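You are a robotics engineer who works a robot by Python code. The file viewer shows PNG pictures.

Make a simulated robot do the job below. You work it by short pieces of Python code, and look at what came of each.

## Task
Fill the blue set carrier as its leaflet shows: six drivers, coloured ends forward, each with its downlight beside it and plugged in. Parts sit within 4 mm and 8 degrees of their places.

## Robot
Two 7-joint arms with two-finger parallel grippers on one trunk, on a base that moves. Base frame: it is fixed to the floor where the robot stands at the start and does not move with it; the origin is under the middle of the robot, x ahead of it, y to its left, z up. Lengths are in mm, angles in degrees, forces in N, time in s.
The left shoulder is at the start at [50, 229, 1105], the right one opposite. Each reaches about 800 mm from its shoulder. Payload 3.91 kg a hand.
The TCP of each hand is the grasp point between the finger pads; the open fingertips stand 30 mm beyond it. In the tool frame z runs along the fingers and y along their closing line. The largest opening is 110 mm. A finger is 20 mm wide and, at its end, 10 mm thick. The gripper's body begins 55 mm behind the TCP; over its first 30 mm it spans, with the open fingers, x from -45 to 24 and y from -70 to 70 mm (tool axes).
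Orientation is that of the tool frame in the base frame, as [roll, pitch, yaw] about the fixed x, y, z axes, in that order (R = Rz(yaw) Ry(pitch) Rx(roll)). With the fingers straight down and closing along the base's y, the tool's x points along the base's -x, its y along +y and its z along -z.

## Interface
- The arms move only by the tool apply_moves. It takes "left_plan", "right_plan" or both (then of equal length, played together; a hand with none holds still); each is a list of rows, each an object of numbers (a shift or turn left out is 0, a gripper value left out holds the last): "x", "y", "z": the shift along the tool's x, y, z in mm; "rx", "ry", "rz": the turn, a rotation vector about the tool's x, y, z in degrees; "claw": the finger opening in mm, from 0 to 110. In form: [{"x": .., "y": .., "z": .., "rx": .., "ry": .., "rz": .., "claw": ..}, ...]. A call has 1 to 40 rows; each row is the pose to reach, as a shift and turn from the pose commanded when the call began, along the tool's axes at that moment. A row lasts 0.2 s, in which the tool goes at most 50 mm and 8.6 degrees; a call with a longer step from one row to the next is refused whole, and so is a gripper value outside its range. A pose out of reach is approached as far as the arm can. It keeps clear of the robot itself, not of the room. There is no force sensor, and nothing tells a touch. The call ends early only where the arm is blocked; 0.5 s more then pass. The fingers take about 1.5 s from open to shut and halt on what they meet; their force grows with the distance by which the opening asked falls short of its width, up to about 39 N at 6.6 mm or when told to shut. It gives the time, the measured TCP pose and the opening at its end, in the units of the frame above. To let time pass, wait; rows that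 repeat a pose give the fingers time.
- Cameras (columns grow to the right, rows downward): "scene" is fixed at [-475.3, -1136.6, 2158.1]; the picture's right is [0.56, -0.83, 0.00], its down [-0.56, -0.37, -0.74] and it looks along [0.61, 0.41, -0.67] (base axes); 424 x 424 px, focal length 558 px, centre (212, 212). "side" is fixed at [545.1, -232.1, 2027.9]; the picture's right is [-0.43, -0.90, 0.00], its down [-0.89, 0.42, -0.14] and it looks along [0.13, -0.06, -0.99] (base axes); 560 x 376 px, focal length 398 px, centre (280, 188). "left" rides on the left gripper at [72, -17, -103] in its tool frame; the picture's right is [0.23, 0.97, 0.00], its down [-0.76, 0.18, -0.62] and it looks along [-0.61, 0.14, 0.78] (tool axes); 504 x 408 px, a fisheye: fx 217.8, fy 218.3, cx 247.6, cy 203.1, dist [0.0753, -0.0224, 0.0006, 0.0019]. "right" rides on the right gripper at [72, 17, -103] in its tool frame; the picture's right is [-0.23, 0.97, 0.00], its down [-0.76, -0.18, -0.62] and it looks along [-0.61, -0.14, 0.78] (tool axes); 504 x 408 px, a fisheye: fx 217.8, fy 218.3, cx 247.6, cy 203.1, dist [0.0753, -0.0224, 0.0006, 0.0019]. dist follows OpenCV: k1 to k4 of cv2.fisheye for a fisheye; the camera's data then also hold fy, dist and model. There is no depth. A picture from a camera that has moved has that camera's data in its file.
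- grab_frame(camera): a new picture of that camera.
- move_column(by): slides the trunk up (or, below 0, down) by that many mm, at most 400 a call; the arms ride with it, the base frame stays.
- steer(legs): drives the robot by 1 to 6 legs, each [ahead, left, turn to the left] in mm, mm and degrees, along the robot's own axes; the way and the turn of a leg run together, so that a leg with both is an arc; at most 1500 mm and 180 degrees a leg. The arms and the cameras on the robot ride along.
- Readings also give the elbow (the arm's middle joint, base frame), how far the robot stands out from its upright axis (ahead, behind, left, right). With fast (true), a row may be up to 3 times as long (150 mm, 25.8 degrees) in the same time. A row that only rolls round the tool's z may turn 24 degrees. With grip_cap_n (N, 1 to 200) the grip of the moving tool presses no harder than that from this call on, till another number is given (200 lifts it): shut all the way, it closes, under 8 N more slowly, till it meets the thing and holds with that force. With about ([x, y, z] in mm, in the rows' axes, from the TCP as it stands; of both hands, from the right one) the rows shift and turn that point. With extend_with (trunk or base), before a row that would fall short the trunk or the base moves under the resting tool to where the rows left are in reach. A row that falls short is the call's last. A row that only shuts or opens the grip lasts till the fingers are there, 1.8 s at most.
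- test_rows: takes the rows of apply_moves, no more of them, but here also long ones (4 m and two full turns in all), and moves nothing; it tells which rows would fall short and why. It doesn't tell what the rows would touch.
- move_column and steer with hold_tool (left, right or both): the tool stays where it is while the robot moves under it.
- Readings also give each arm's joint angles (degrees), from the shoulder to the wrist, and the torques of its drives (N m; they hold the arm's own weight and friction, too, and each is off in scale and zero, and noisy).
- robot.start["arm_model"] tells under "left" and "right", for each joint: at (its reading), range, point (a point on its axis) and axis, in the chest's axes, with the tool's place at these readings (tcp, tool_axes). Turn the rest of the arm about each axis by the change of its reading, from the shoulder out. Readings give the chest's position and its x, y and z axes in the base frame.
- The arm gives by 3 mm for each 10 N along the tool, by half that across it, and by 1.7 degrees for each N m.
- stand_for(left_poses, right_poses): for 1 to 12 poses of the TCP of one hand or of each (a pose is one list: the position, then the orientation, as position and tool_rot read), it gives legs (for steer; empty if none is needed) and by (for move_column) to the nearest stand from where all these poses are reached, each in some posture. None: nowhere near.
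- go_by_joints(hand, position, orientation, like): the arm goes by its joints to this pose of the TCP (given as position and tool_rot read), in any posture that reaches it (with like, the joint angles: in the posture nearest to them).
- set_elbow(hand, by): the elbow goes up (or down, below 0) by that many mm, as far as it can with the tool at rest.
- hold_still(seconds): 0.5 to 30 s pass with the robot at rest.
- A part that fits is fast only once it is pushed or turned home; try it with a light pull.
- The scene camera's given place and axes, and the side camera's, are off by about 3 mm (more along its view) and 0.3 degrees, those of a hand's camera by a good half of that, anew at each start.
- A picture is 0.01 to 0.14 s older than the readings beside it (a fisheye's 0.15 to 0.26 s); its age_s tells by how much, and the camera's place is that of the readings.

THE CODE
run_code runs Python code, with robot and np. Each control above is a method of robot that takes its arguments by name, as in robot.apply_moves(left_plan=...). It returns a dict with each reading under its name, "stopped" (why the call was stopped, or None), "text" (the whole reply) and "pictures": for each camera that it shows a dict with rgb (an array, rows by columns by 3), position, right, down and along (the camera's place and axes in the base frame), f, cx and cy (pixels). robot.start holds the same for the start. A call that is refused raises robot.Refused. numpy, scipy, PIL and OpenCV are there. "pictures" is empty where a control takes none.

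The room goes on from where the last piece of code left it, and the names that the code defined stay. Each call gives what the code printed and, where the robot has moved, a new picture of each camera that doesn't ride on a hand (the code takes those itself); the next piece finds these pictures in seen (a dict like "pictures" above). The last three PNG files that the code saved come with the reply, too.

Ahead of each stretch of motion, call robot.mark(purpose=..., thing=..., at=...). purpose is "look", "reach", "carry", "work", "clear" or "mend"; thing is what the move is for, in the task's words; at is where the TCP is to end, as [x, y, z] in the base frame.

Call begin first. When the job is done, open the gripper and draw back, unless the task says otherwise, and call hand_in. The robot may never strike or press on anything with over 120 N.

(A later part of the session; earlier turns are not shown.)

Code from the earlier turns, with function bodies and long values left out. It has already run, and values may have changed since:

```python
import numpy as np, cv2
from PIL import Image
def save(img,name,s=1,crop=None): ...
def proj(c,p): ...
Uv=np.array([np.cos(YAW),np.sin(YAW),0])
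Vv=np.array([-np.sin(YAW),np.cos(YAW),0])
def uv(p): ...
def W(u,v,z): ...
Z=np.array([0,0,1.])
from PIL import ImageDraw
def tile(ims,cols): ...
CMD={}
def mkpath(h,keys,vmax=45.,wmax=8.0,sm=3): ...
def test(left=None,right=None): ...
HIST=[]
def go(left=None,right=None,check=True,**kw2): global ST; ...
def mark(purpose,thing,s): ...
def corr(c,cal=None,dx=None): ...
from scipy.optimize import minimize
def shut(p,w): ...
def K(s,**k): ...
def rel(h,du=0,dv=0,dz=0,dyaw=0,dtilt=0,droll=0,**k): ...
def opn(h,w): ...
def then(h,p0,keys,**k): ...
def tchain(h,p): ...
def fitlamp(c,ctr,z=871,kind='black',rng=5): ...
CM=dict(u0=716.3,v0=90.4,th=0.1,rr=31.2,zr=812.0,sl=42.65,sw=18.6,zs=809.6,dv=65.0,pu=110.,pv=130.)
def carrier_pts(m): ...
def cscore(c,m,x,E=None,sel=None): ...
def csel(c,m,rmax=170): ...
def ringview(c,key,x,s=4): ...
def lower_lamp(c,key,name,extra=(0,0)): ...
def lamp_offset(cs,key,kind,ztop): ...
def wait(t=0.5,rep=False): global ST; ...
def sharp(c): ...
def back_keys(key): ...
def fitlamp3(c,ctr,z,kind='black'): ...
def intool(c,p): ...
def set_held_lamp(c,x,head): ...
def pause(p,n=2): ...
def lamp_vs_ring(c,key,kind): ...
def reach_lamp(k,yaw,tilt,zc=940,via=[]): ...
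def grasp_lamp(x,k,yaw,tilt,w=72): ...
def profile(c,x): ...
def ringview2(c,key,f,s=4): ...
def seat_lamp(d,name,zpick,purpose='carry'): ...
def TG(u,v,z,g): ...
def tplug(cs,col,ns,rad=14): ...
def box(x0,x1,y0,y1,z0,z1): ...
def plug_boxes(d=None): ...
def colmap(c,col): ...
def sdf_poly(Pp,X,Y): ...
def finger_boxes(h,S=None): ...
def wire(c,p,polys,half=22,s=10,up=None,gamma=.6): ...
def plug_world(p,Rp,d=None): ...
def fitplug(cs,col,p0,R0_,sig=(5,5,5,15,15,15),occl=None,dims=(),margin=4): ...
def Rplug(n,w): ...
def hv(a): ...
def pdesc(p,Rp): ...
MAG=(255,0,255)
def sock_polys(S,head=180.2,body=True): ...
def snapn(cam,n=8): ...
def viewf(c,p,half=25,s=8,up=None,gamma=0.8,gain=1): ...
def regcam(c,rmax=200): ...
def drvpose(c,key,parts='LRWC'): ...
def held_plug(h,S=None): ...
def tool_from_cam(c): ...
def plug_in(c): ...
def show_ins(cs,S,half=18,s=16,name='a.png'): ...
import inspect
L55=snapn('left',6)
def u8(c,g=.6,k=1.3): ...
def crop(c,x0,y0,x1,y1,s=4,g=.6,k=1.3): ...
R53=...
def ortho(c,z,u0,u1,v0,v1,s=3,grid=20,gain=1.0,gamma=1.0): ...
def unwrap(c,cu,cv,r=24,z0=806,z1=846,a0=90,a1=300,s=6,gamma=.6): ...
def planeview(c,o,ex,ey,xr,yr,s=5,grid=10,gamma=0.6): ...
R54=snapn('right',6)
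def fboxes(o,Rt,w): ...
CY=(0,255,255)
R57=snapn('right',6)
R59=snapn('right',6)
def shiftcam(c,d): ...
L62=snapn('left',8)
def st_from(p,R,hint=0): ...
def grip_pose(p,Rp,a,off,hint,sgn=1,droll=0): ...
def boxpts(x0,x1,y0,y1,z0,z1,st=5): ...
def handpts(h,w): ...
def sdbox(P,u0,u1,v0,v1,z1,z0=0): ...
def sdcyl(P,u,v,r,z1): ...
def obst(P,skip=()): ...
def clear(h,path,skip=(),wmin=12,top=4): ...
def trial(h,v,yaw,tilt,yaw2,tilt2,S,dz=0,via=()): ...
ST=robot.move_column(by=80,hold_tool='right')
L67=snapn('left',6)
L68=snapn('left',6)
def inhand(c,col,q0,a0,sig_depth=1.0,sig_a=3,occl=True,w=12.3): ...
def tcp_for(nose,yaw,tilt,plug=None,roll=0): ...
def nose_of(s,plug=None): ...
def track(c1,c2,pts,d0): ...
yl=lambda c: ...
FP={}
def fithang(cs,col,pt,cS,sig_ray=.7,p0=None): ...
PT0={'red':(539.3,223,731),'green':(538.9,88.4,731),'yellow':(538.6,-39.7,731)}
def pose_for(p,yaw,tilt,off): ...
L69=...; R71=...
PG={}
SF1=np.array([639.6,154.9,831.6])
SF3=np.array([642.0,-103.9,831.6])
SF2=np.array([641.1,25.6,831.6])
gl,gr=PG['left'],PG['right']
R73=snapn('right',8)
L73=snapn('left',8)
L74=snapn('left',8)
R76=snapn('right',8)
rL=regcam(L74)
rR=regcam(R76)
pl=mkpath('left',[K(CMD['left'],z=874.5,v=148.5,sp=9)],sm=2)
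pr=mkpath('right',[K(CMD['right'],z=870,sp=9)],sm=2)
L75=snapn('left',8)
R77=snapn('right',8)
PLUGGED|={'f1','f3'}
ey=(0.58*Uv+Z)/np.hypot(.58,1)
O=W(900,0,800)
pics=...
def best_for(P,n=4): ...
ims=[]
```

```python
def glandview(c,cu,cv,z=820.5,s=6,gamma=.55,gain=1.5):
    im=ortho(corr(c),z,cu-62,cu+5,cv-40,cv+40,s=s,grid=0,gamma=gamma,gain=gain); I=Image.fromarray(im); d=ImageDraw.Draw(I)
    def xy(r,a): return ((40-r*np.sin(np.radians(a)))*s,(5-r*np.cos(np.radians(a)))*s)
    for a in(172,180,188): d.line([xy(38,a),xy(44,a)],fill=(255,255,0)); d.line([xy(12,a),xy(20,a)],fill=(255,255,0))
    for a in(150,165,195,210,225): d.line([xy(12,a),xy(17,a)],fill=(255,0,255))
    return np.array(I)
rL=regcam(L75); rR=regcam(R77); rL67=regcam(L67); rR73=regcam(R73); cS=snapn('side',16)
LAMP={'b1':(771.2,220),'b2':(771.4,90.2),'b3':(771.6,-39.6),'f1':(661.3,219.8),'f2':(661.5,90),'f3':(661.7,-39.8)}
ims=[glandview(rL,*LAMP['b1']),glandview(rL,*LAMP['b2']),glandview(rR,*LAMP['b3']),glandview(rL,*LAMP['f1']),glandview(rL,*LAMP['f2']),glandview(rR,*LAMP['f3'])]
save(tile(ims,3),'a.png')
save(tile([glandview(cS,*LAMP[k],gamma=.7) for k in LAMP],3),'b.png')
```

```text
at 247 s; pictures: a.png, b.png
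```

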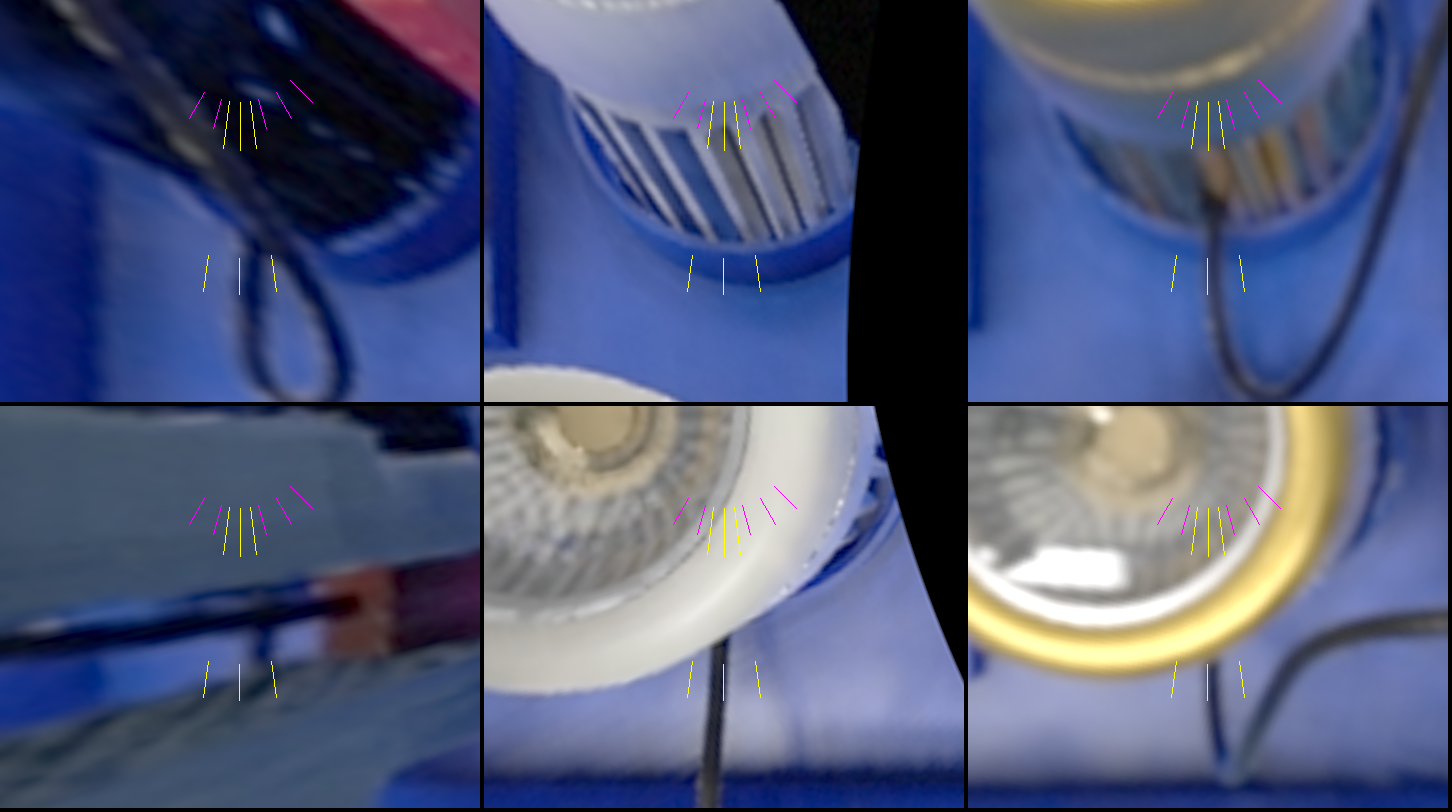

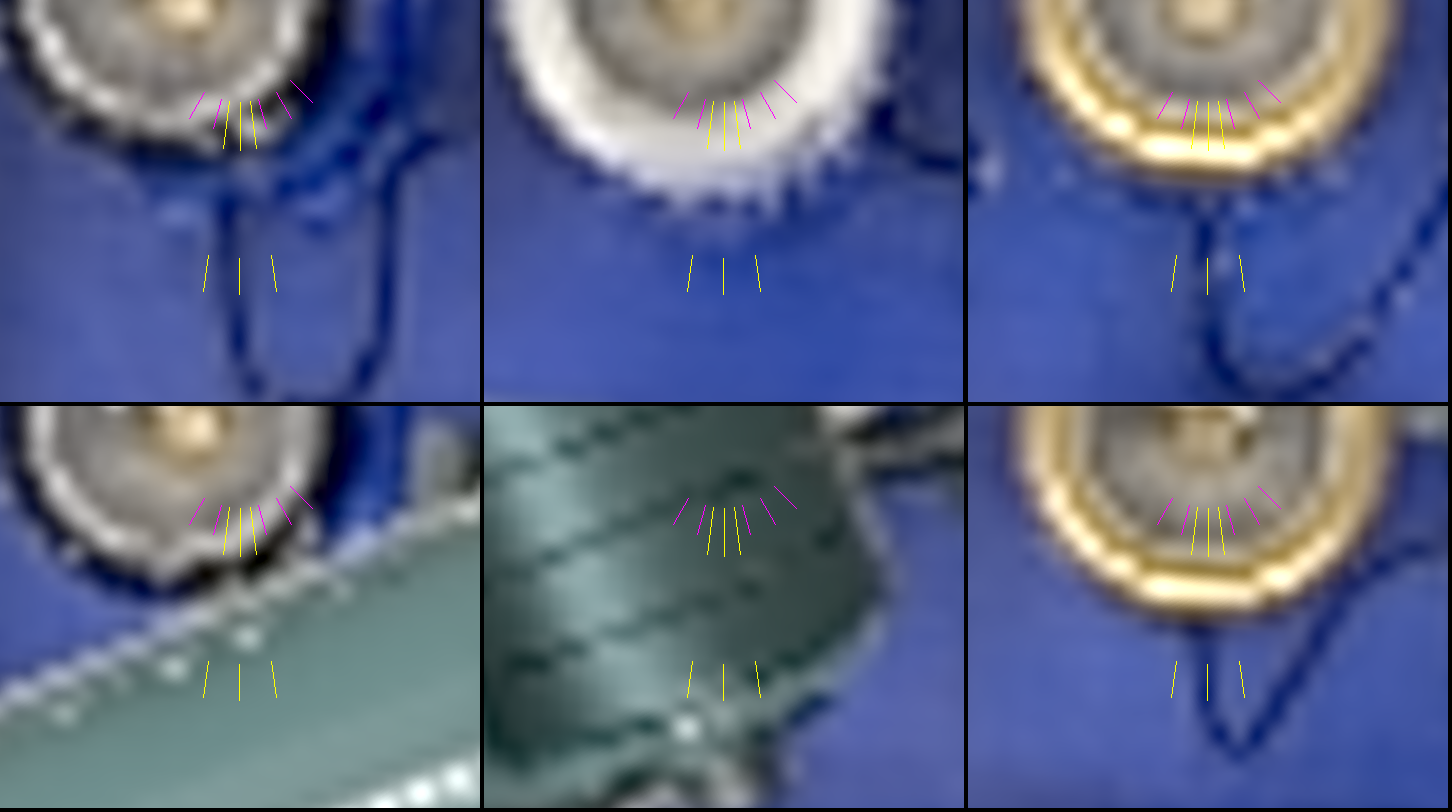

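```python
def glandview2(c,cu,cv,z=820.5,s=7):
    im=ortho(corr(c),z,cu-45,cu+15,cv-60,cv+10,s=s,grid=0,gamma=.6,gain=1.5); I=Image.fromarray(im); d=ImageDraw.Draw(I)
    def xy(r,a): return ((10-r*np.sin(np.radians(a)))*s,(15-r*np.cos(np.radians(a)))*s)
    for a in range(180,271,10):
        d.line([xy(38,a),xy(43,a)],fill=(255,255,0)); d.line([xy(14,a),xy(19,a)],fill=(255,255,0)); d.text(xy(46,a),str(a),fill=(255,255,0))
    return np.array(I)
save(tile([glandview2(regcam(c),*LAMP['b2']) for c in (R53,R54,R57,R59,L55,L62)],3),'a.png')
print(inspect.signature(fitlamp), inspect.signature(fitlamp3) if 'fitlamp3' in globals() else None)
save(tile([ortho(corr(cS),872,720,830,30,150,s=5,grid=10),ortho(corr(regcam(L62)),872,720,830,30,150,s=5,grid=10)],2),'b.png')
```

```text
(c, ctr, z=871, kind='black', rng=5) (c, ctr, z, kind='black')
at 247 s; pictures: a.png, b.png
```

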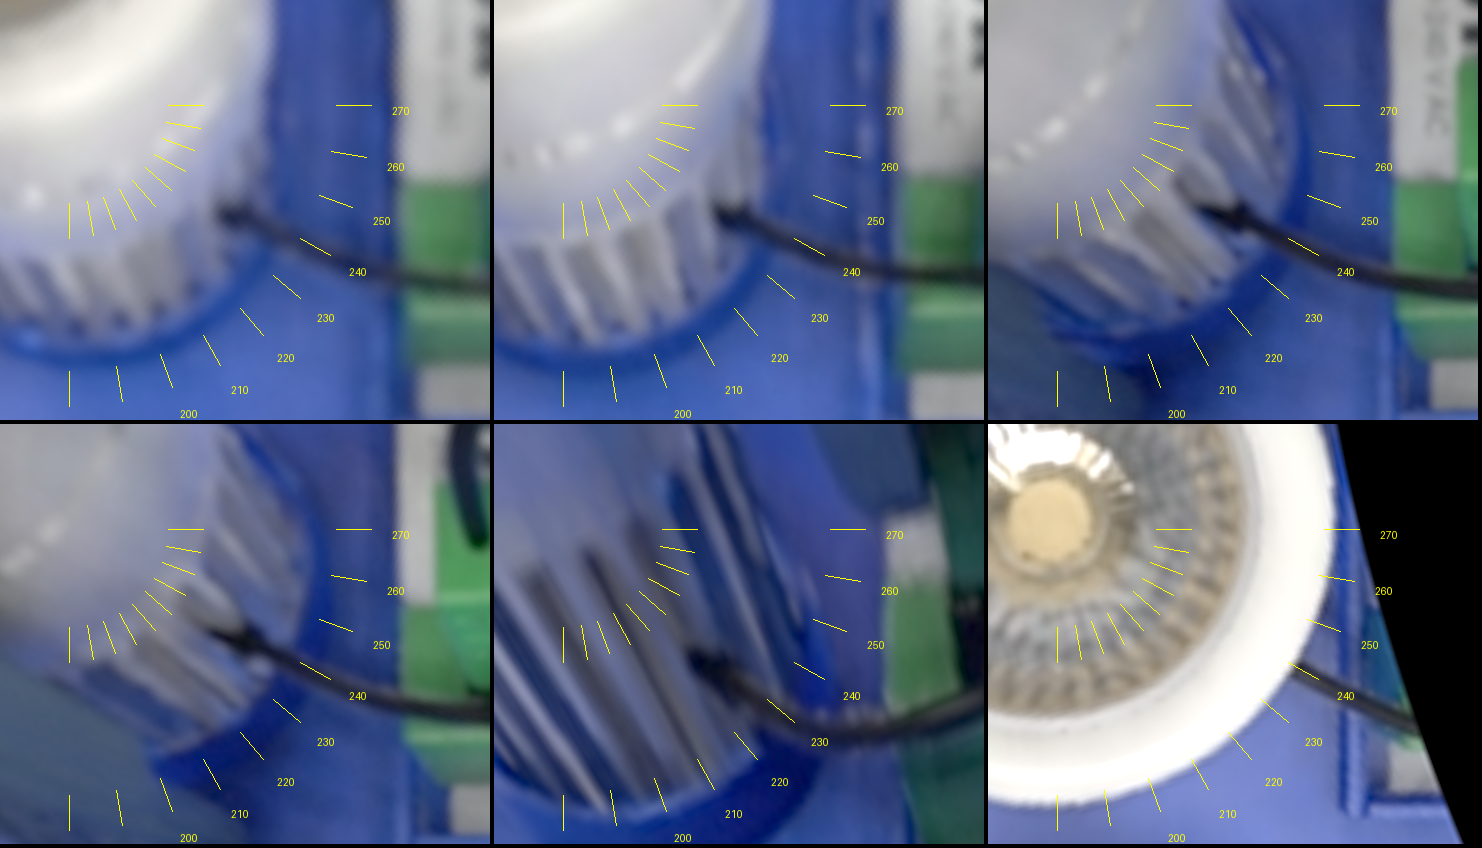

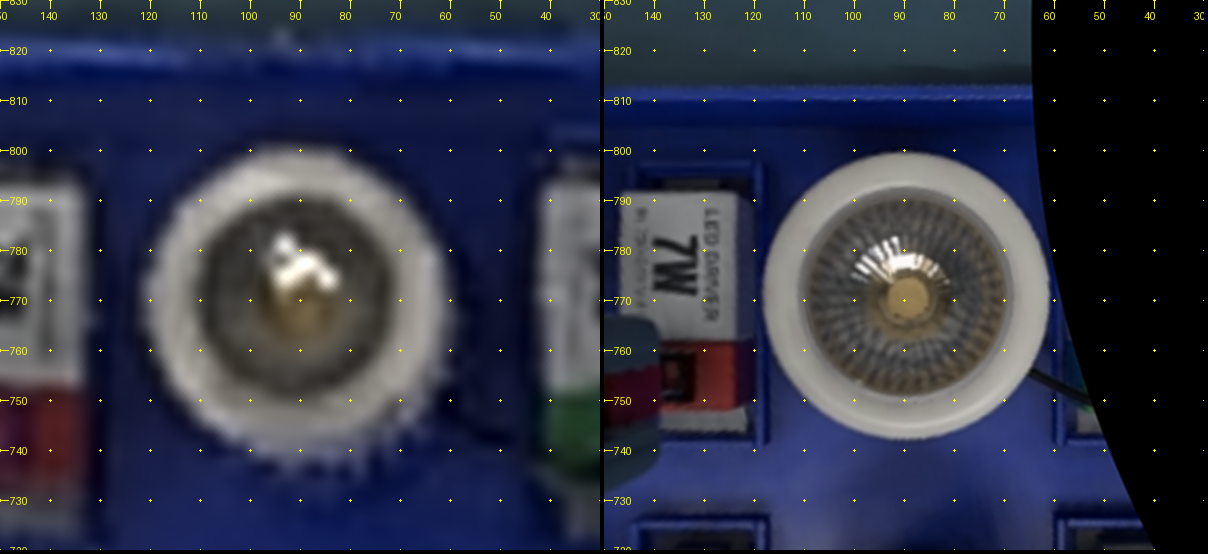

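```python
a_=shut(mkpath('left',[K(CMD['left'],z=871.2,n=1)],sm=1),26); b_=shut(mkpath('right',[K(CMD['right'],z=866.5,n=1)],sm=1),26)
gG=pose_for(FP['green'][0],0,16,(1,0,28)); gG0=pose_for(FP['green'][0],0,16,(1,0,28+24))
pl=then('left',a_,[dict(v=132,z=915,sp=22),dict(u=590,v=120,z=925,yaw=62,tilt=14),dict(u=525,v=95,z=890,yaw=20,tilt=13,claw=32),dict(u=515,v=90,z=830,yaw=2,tilt=15),K(gG0,claw=30,sp=25)])
pr=then('right',b_,[dict(v=-131,z=910,sp=22),dict(u=700,v=-110,z=940,yaw=225,tilt=-10),dict(u=765,v=0,z=945,yaw=165,tilt=0,claw=60),dict(u=772,v=80,z=935,yaw=125,claw=76),dict(u=772,v=90.5,z=915,yaw=118,sp=15)])
print(len(pl),len(pr),clear('left',pl[4:]),clear('right',pr[4:]))
eG=tcp_for(SF2,90,22,gl)
print(tchain('left',then('left',pl,[K(gG),K(tcp_for((536,89,800),2,14,gl),sp=35),K(tcp_for((566,70,843),35,15,gl)),K(tcp_for((620,36,844),75,19,gl)),K(eG)])))
test(left=pl,right=pr)
```

```text
20 27 [(('fingers', 'lampf2'), (16.2, 0)), (('fingers', 'table'), (20.5, 14)), (('fingers', 'sockf1'), (26.2, 0)), (('fingers', 'lampf1'), (38.9, 0))] [(('fingers', 'lampb2'), (15.5, 22)), (('fingers', 'sockf3'), (22.5, 0)), (('fingers', 'lampf2'), (38.1, 22)), (('fingers', 'lampf3'), (38.2, 3))]
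left hand would fall short: row 36, 37 (row 36: the arm would meet the other arm; short by 5.0 mm and 2.0 degrees; the last pose is in reach with the trunk moved by -50.0 mm; with extend_with the robot looks for a place from which
test 27 rows: every row is in reach
at 247 s; pictures: scene, side
```

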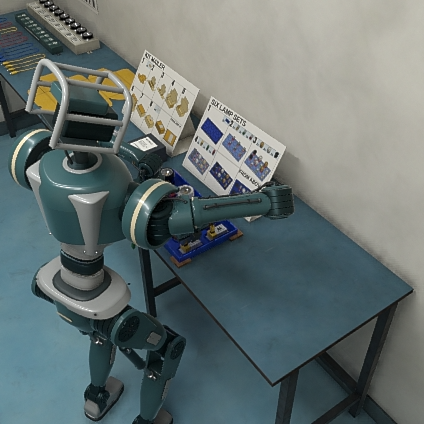

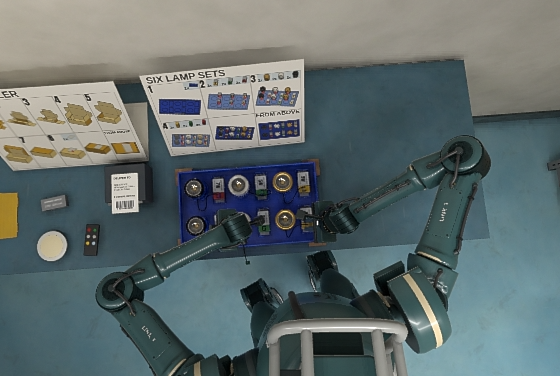

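```python
mark('clear','red and yellow plugs of the front downlights',pl[4])
go(left=pl[:2],right=pr[:2])
mark('reach','green plug of the front white downlight',pl[-1])
go(left=pl[2:],right=pause(pr[2:],1))
L76=snapn('left',6); R78=snapn('right',6); cS=snapn('side',8)
save(tile([u8(L76),u8(R78)],2),'a.png')
p3,R3_=fithang([L68,L69,R71,L76],'green',PT0['green'],cS,p0=FP['green'][0]); print(pdesc(p3,R3_))
rR=regcam(R78); o,Rt=tool_from_cam(rR); print(rR['off'],uv(o))
save(tile([wire(L76,p3,[(B,MAG) for B in plug_world(p3,R3_)],half=28,s=8,up=Z),ortho(corr(rR),872,720,830,30,150,s=4,grid=10),glandview2(rR,*LAMP['b2'])],3),'b.png')
```

```text
t 247.7 stopped: None
left meas [639.6 146.8 871.   89.9  20.6   0.2] err [-0.1 -1.7 -0.2 -0.1  0.2  0.2] w 25.7 q [  72   26  -99  111 -119  100  -23] elbow [ 509.  343. 1106.]
right meas [ 641.8 -113.3  866.   270.   -21.2    0.2] err [-1.7  0.9 -0.5  0.  -0.1  0.2] w 25.6 q [  94   49 -134  137   46  -43 -146] elbow [ 740. -424. 1197.]
t 253.2 stopped: None
left meas [527.8  86.3 778.4   0.2  16.   -0. ] err [ 0.3 -2.9 -0.2  0.2 -0.  -0. ] w 30.5 q [  70   30 -128  129 -154   70  -80] elbow [ 482.  359. 1085.]
right meas [772.3  91.6 915.2 117.9   0.2  -0.1] err [ 0.3  1.1  0.2 -0.1  0.2 -0.1] w 75.5 q [  92    7 -109   78   96  -72  -27] elbow [ 755. -194. 1194.]
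centre [540.9  89.4 728.8] nose dir [-0.097, -0.012, -0.995] w heading 96.0 w rise -0.1
[-1.7  0.9  2.2] [771.4  91.6 915.6]
at 253 s; pictures: scene, side, a.png, b.png
```

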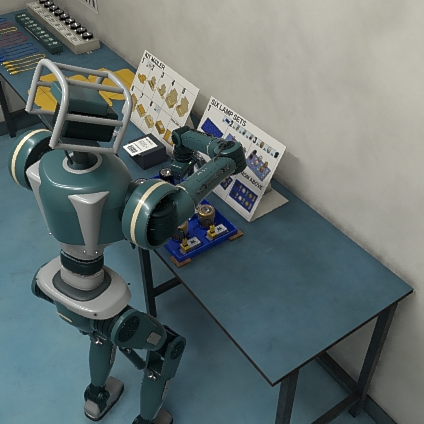

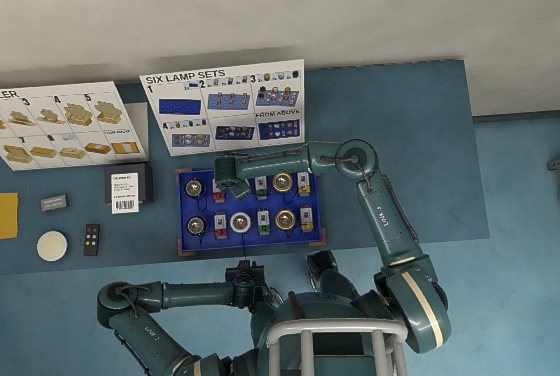

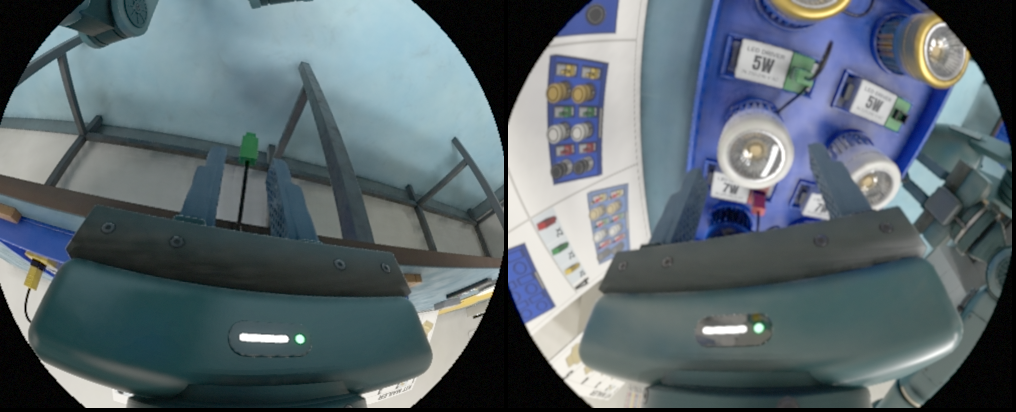

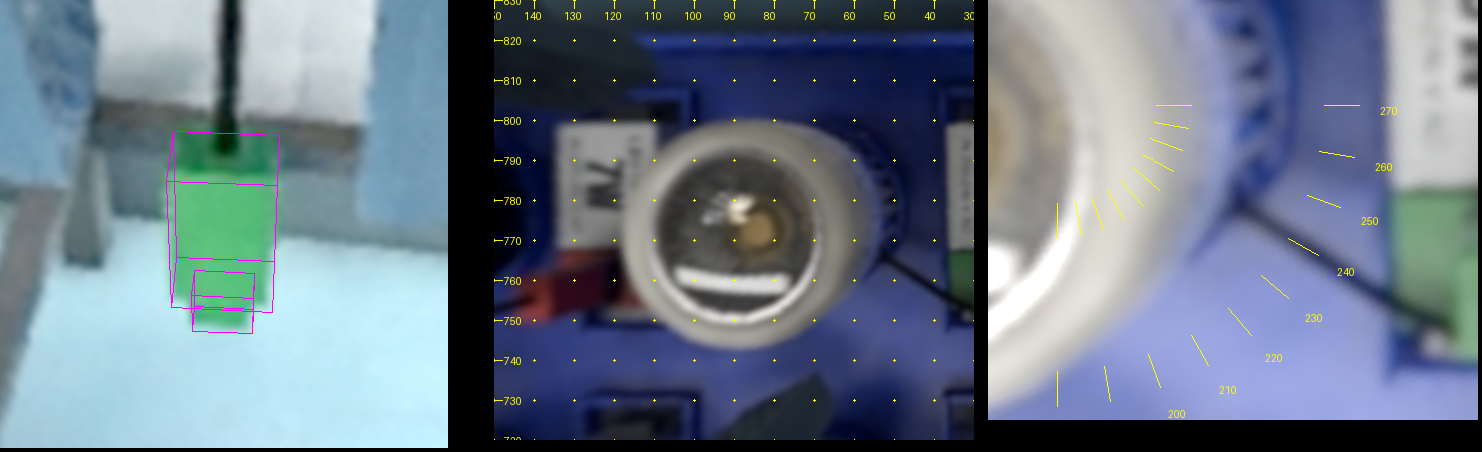

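```python
FP['green']=(p3,R3_)
o,Rt=tool_from_cam(L76); qL=Rt.T@(p3-o); dL=uv(Rt@(qL-[1,-.3,28.])); print(qL,dL)
pl=mkpath('left',[rel('left',*dL,claw=24,sp=8)],sm=2); pr=mkpath('right',[rel('right',1,-1.4,-33,claw=70,sp=12)],sm=2); print(len(pl),len(pr),clear('right',pr))
n=max(len(pl),len(pr)); pl=pause(pl,n+1-len(pl)); pr=pause(pr,n+1-len(pr))
mark('reach','green plug of the front white downlight',pl[-1])
go(left=shut(pl,0),right=shut(pr,0))
L77=snapn('left',8); R79=snapn('right',6)
o,Rt=tool_from_cam(L77); q=Rt.T@(p3-o); n=Rt.T@R3_[:,2]; a=np.degrees(np.arctan2(n[0],n[2]))
q2,Rg,a2=inhand(L77,'green',[q[0],0,q[2]],a); print(q,a,'->',q2,a2); PG['left']=(q2,Rg); aG=a2
rR=regcam(R79)
save(tile([wire(L77,o+Rt@q2,[(B,MAG) for B in plug_world(o+Rt@q2,Rt@Rg)]+[(B,CY) for B in fboxes(o,Rt,12.3)[::2]],half=25,s=9,up=-Rt[:,2]),u8(R79),glandview2(rR,*LAMP['b2'])],3),'b.png')
```

```text
[ 0.7  0.8 52.9] [  7.1   1.1 -23.9]
5 4 [(('fingers', 'lampb2'), (5.2, 3)), (('fingers', 'wallB'), (24.7, 3)), (('fingers', 'sockb2'), (28.5, 3)), (('fingers', 'drvb2'), (31.9, 3))]
t 255.4 stopped: None
left meas [534.7  88.1 754.6   0.2  16.   -0.1] err [ 0.1 -2.3 -0.1  0.2 -0.  -0.1] w 11.9 q [  68   29 -129  125 -155   68  -80] elbow [ 480.  356. 1072.]
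right meas [772.2  89.  884.2 118.    0.1  -0. ] err [-0.8 -0.1  2.2 -0.   0.1 -0. ] w 57.2 q [  90    6 -112   76   96  -69  -28] elbow [ 756. -191. 1180.]
[ 0.2 -0.7 27.1] 21.44336582161907 -> [ 1.2 -0.5 27.7] 20.79914774279074
at 255 s; pictures: scene, side, b.png
```

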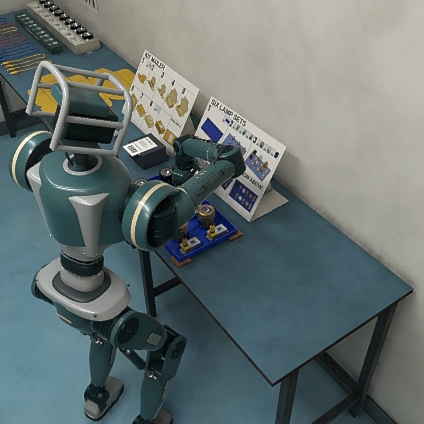

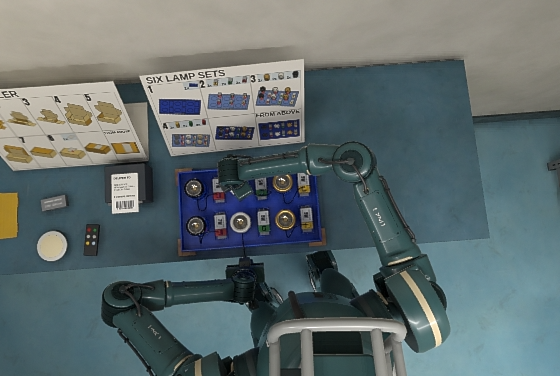

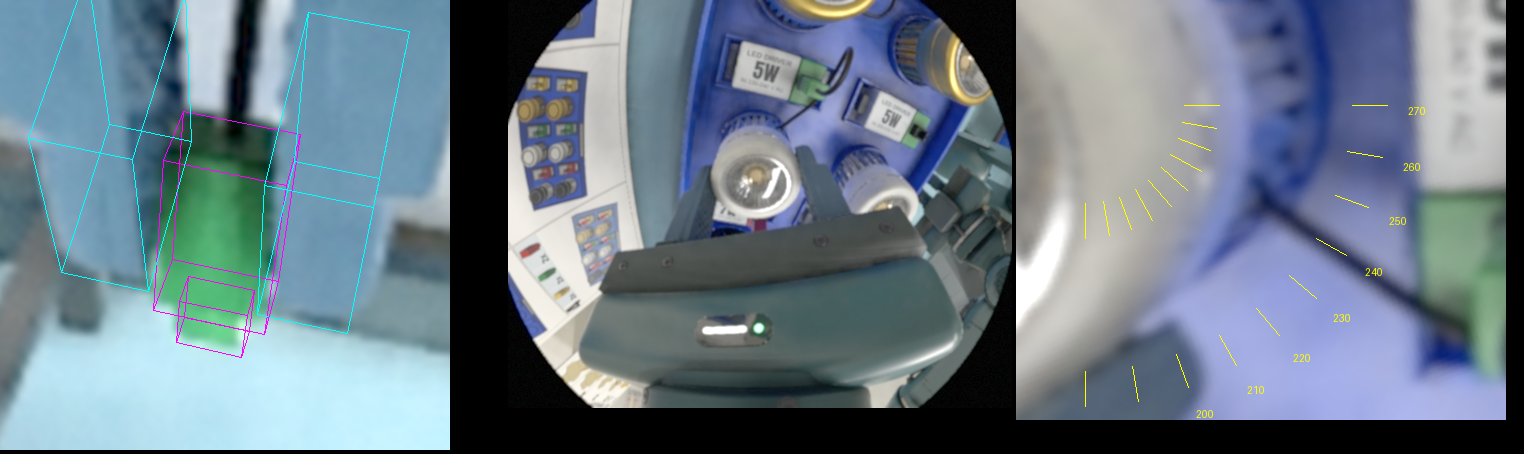

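```python
pr=mkpath('right',[dict(yaw=60,n=8)],sm=2)
mark('mend','back white downlight',pr[-1])
go(right=pause(pr,1)); print(ST['right_joint torques'],HIST[-2]['right_joint torques'])
R80=snapn('right',6); rR=regcam(R80); print(rR['off'])
save(tile([cv2.resize(u8(R80)[:250,100:400],None,fx=2.6,fy=2.6,interpolation=cv2.INTER_CUBIC),glandview(rR,*LAMP['b2'],z=817,s=8)],2),'a.png')
```

```text
t 257.6 stopped: None
right meas [770.8  90.1 884.2  59.8   0.2   0.1] err [-2.2  1.   2.2 -0.2  0.2  0.1] w 57.2 q [  91    6 -113   77   97  -68   31] elbow [ 753. -191. 1185.]
[13.92, 0.13, 4.76, -0.77, 0.01, 0.0, 0.12] [15.69, -0.06, 5.47, -0.9, -0.04, -0.08, 0.04]
[-1.4  4.1  0.4]
at 258 s; pictures: scene, side, a.png
```

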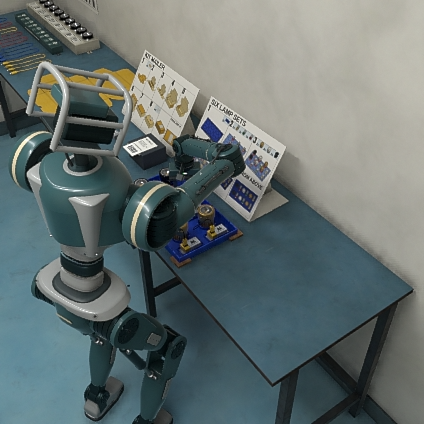

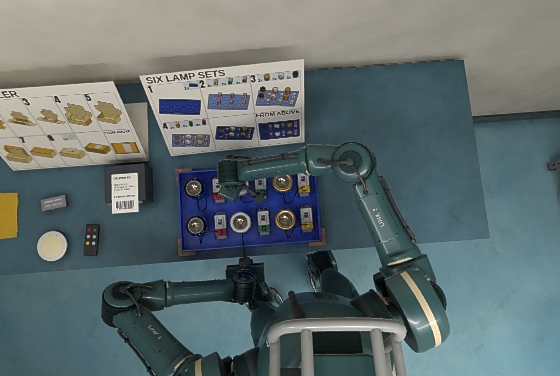

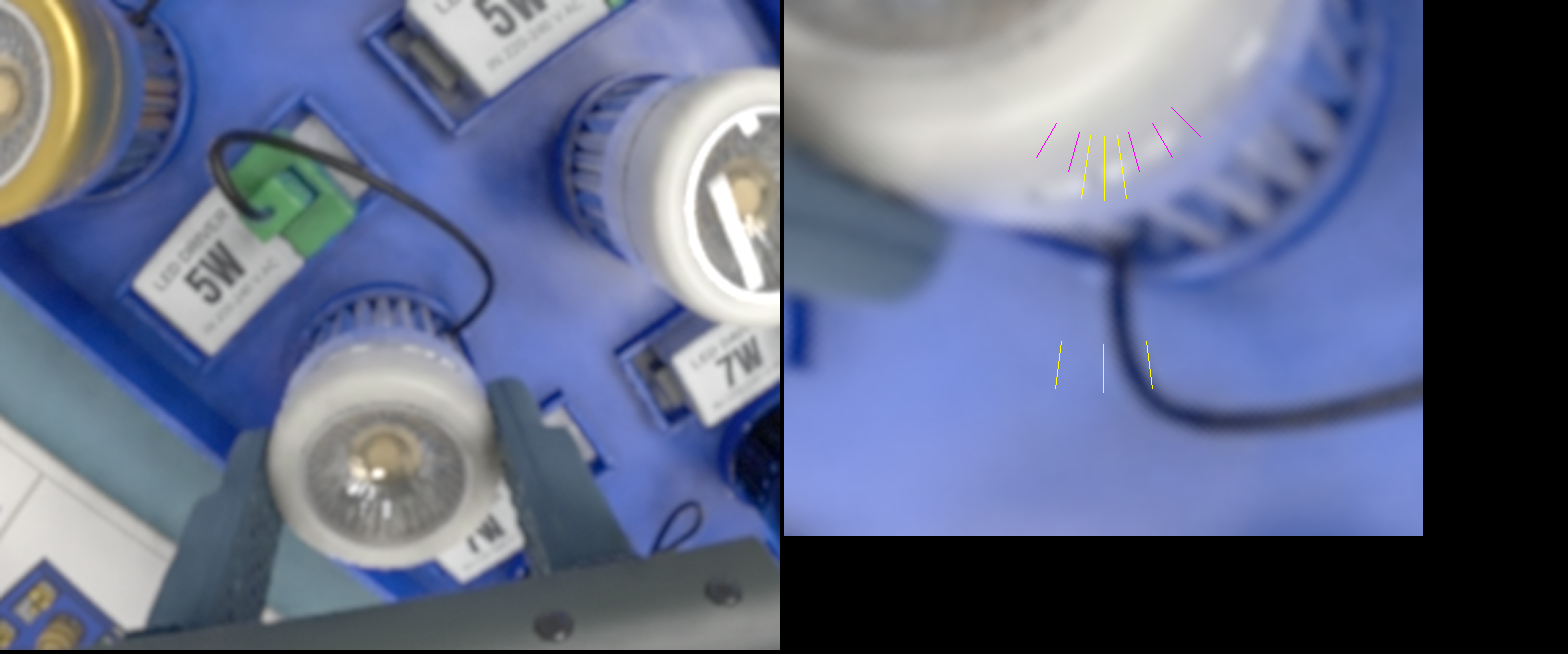

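```python
mark('clear','back white downlight',CMD['right'])
go(right=pause(opn('right',74),2))
R81=snapn('right',6); rR2=regcam(R81); print(rR2['off'])
save(tile([cv2.resize(u8(R81)[:250,100:400],None,fx=2.6,fy=2.6,interpolation=cv2.INTER_CUBIC),glandview(rR2,*LAMP['b2'],z=817,s=8)],2),'a.png')
```

```text
t 258.9 stopped: None
right meas [771.3  88.9 881.9  59.8   0.1   0.1] err [-1.7 -0.2 -0.1 -0.2  0.1  0.1] w 74.1 q [  91    6 -113   76   96  -68   31] elbow [ 753. -191. 1185.]
[-1.   0.1  2.5]
at 259 s; pictures: scene, side, a.png
```

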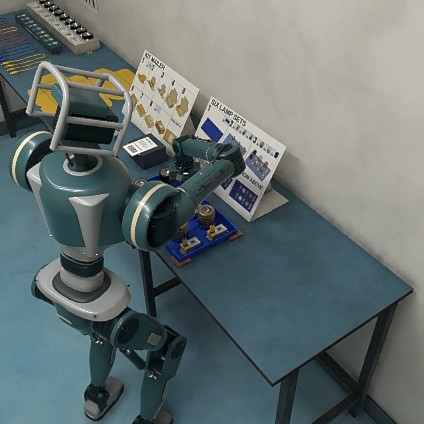

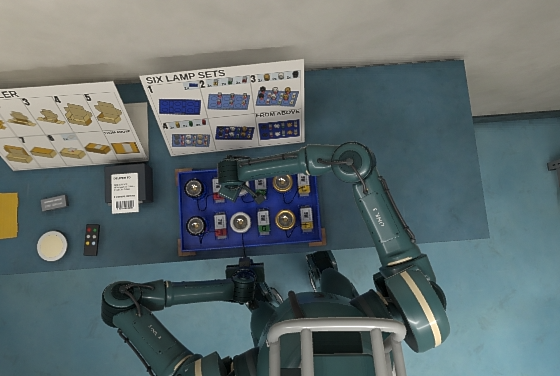

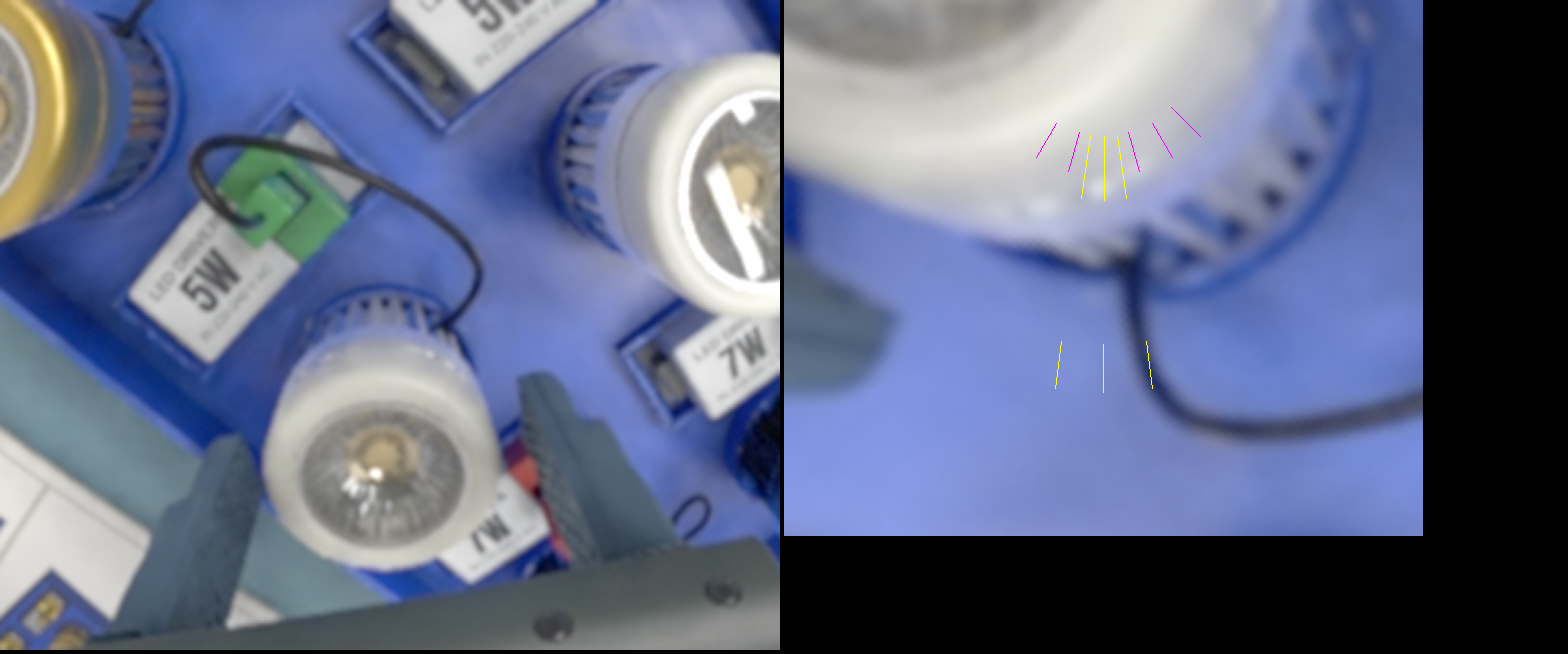

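```python
def regcam2(c,x0=(-1,.8,2)):
    m=CM; E=carrier_pts(m); E=E[csel(c,m,170)]
    f=lambda y:-cscore(c,m,np.r_[y,0],E)
    r=minimize(f,np.array(x0,float),method='Nelder-Mead',options=dict(xatol=.02,fatol=1e-4,initial_simplex=np.array(x0,float)+np.vstack([np.zeros(3),np.eye(3)*.5])))
    d=dict(c); d['position']=np.array(c['position'])-W(*r.x); d['off']=r.x; d['score']=-r.fun; return d
rs=[regcam2(c) for c in (R79,R80,R81)]+[regcam2(R59,(0,.8,1))]
for r in rs: print(r['off'],r['score'],uv(r['position']))
ims=[unwrap(r,*LAMP['b2'],r=26,z0=808,z1=832,a0=150,a1=320,s=8) for r in rs]
save(tile(ims,1),'a.png')
save(tile([ortho(corr(r),811.8,725,810,50,130,s=6,grid=10,gamma=.6) for r in rs[:3]],3),'b.png')
```

```text
[-0.2  0.2  0.6] 0.24655995420287694 [791.6  16.5 985.8]
[-2.7  1.8  3.1] 0.0736784446507739 [723.1  33.4 984.8]
[-1.   0.1  2.6] 0.2287593623312186 [720.2  34.1 984.7]
[0.9 1.1 0.6] 0.15143069557173883 [700.4  11.8 936.9]
at 259 s; pictures: a.png, b.png
```

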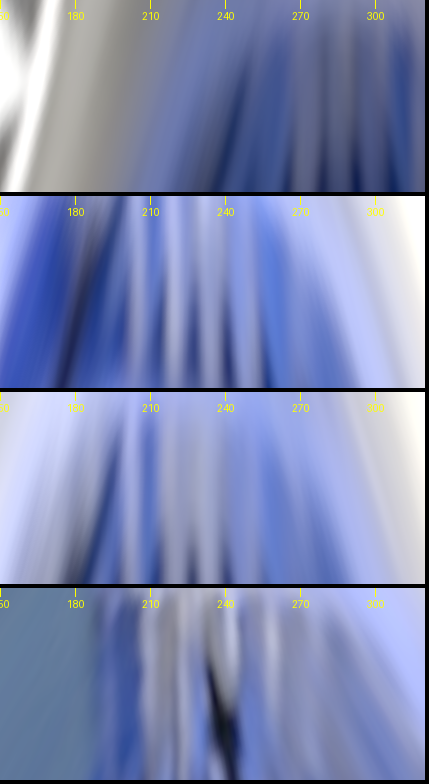

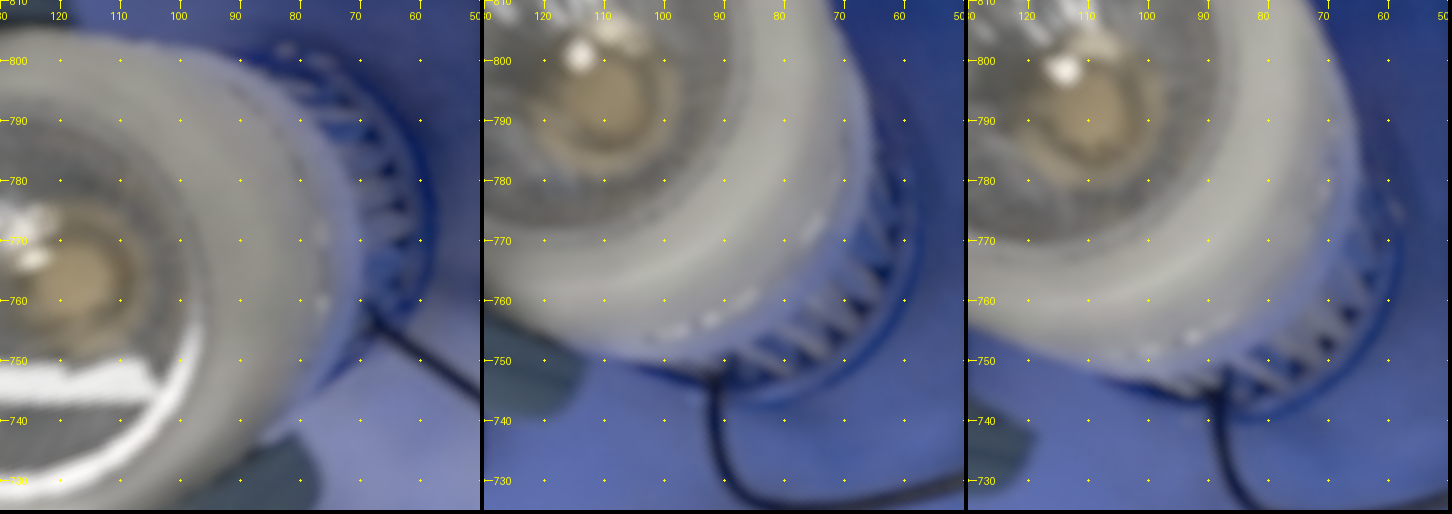

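```python
gl=PG['left']
pl=mkpath('left',[K(tcp_for((537,90,800),2,14,gl),sp=35),K(tcp_for((566,70,843),35,15,gl))])
print(len(pl),clear('left',pl)[:2])
mark('carry','green plug of the front white downlight',pl[-1])
go(left=pl)
R82=snapn('right',6)
save(tile([crop(c,220,80,320,160,6) for c in (R80,R81,R82)],3),'a.png')
```

```text
9 [(('fingers', 'table'), (10.7, 2)), (('fingers', 'wallF'), (25.2, 5))]
t 261.1 stopped: None
left meas [561.9  65.9 887.4  35.   15.2   0.2] err [-0.1 -1.1  0.4  0.   0.2  0.2] w 11.9 q [  76   23 -106  134 -126   93  -51] elbow [ 521.  335. 1113.]
at 261 s; pictures: scene, side, a.png
```

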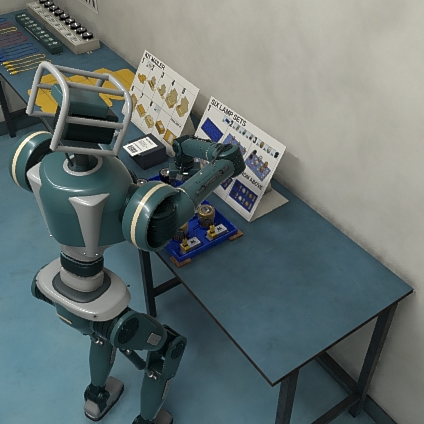

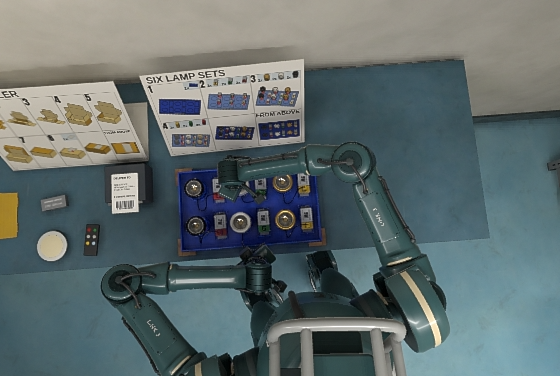

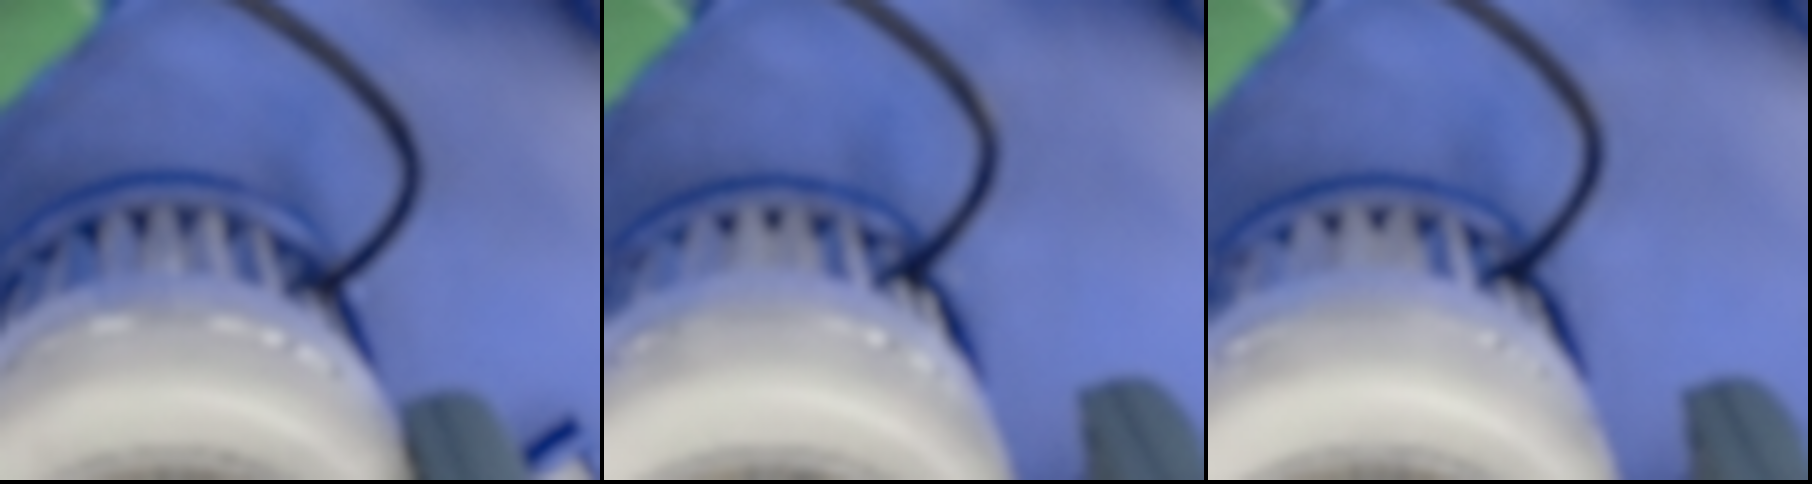

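```python
pr=opn('right',0); pr=then('right',pr,[dict(yaw=50.5,n=2)],sm=2); pr=pause(pr,1); pr=pause(shut(pr,74),2)
mark('mend','back white downlight',pr[-1])
go(right=pr)
R83=snapn('right',8); r=regcam2(R83); print(r['off'],r['score'])
save(tile([glandview(r,*LAMP['b2'],z=817,s=8),glandview(regcam2(R82),*LAMP['b2'],z=817,s=8),ortho(corr(r),872,735,810,50,130,s=6,grid=10)],3),'a.png')
```

```text
t 263.5 stopped: None
right meas [772.9  89.4 881.8  50.2   0.2  -0. ] err [-0.1  0.3 -0.2 -0.3  0.2 -0. ] w 74.0 q [  91    6 -113   76   96  -68   40] elbow [ 751. -188. 1182.]
[-1.   1.1  2.6] 0.20574618184456342
at 264 s; pictures: scene, side, a.png
```

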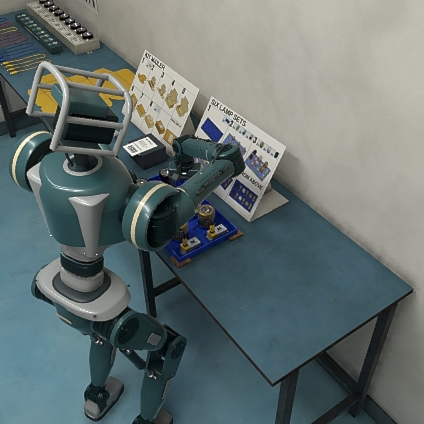

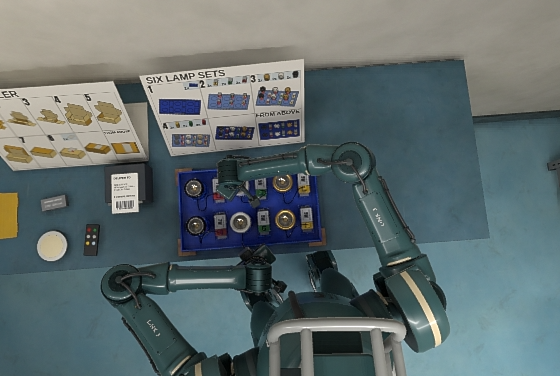

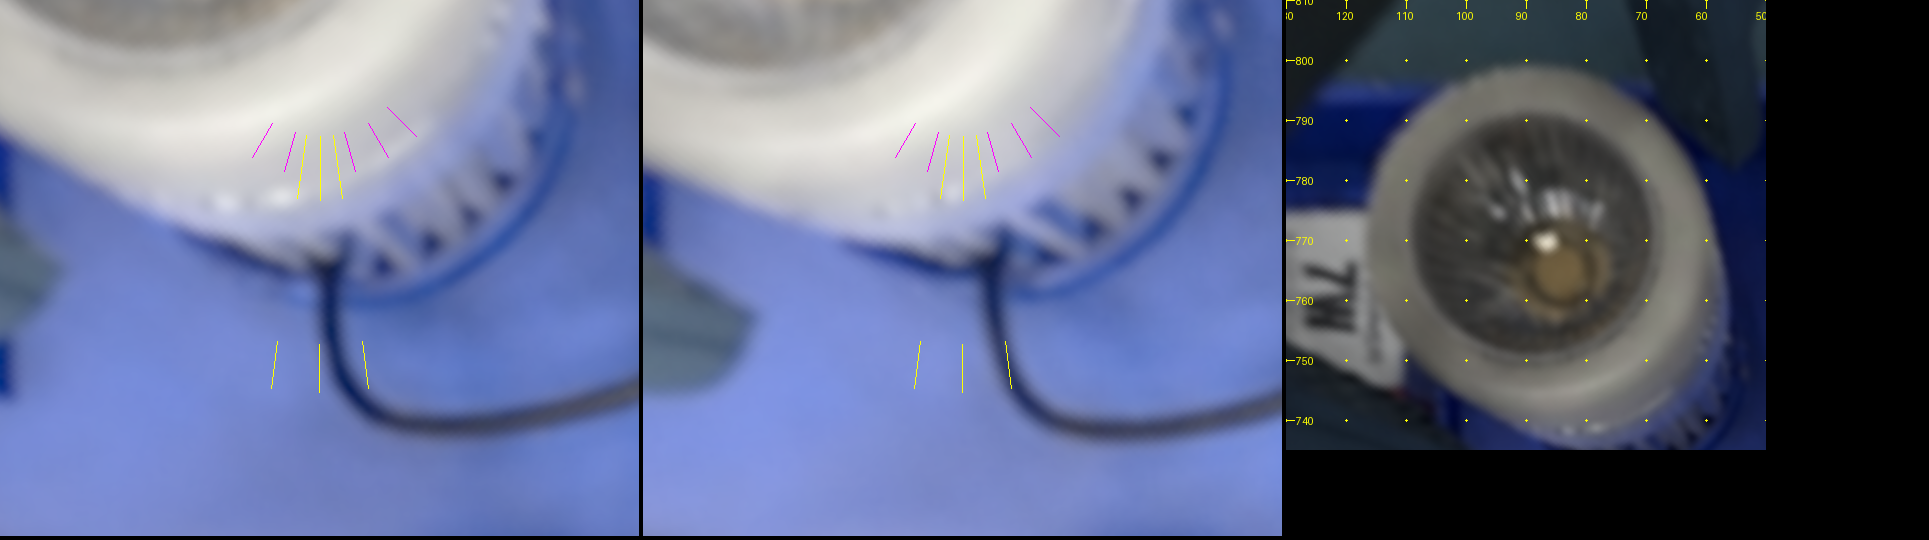

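```python
pr=mkpath('right',[dict(z=918,sp=20),dict(u=785,v=10,z=960,yaw=62),dict(u=770,v=-150,z=965,yaw=80,tilt=6),dict(u=750,v=-260,z=950,yaw=90,tilt=20)])
pl=mkpath('left',[K(tcp_for((620,36,844),75,19,gl)),K(tcp_for(SF2+[.7,2.0,7.5],90,21.1,gl),sp=12)])
for k in (6,7,8,9,10,11):
    pl2=np.vstack([np.tile(CMD['left'],(k,1)),pl])
    if test(left=pl2,right=pr): break
k+=1; pl2=np.vstack([np.tile(CMD['left'],(k,1)),pl])
print(k,len(pl),len(pr),clear('left',pl)[:2],clear('right',pr[2:])[:2])
mark('carry','green plug of the front white downlight',pl[-1])
go(left=pause(pl2,1),right=pr)
L78=snapn('left',8); R84=snapn('right',8)
save(tile([u8(L78),u8(R84)],2),'c.png')
rL=regcam(L78); print(rL['off'])
PLUG=gl; show_ins([rL],SF2,half=24,s=12,name='a.png')
```

```text
test 16 rows: every row is in reach
7 10 12 [(('fingers', 'sockf2'), (20.2, 9)), (('fingers', 'lampf3'), (21.5, 9))] [(('fingers', 'lampb2'), (19.9, 0)), (('fingers', 'lampf2'), (46.0, 0))]
t 268.0 stopped: None
left meas [643.   17.5 882.1  90.   21.1   0.1] err [ 1.6 -1.2 -1.2  0.  -0.   0.1] w 11.9 q [  78    2 -103  102 -108  100   -8] elbow [ 580.  239. 1119.]
right meas [ 749.3 -258.5  947.1   89.9   19.9    0.1] err [-0.7  1.5 -2.9 -0.1 -0.1  0.1] w 74.0 q [ 105   90 -118  130   92  -63  -32] elbow [ 585. -571. 1179.]
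[-1.3  2.4  2.3]
centre [642.2  23.5 854.9] nose dir [-0.0, 0.004, -1.0] w heading 179.9 w rise 0.0 nose tip - socket [ 1.1 -2.   5.3]
at 268 s; pictures: scene, side, c.png, a.png
```

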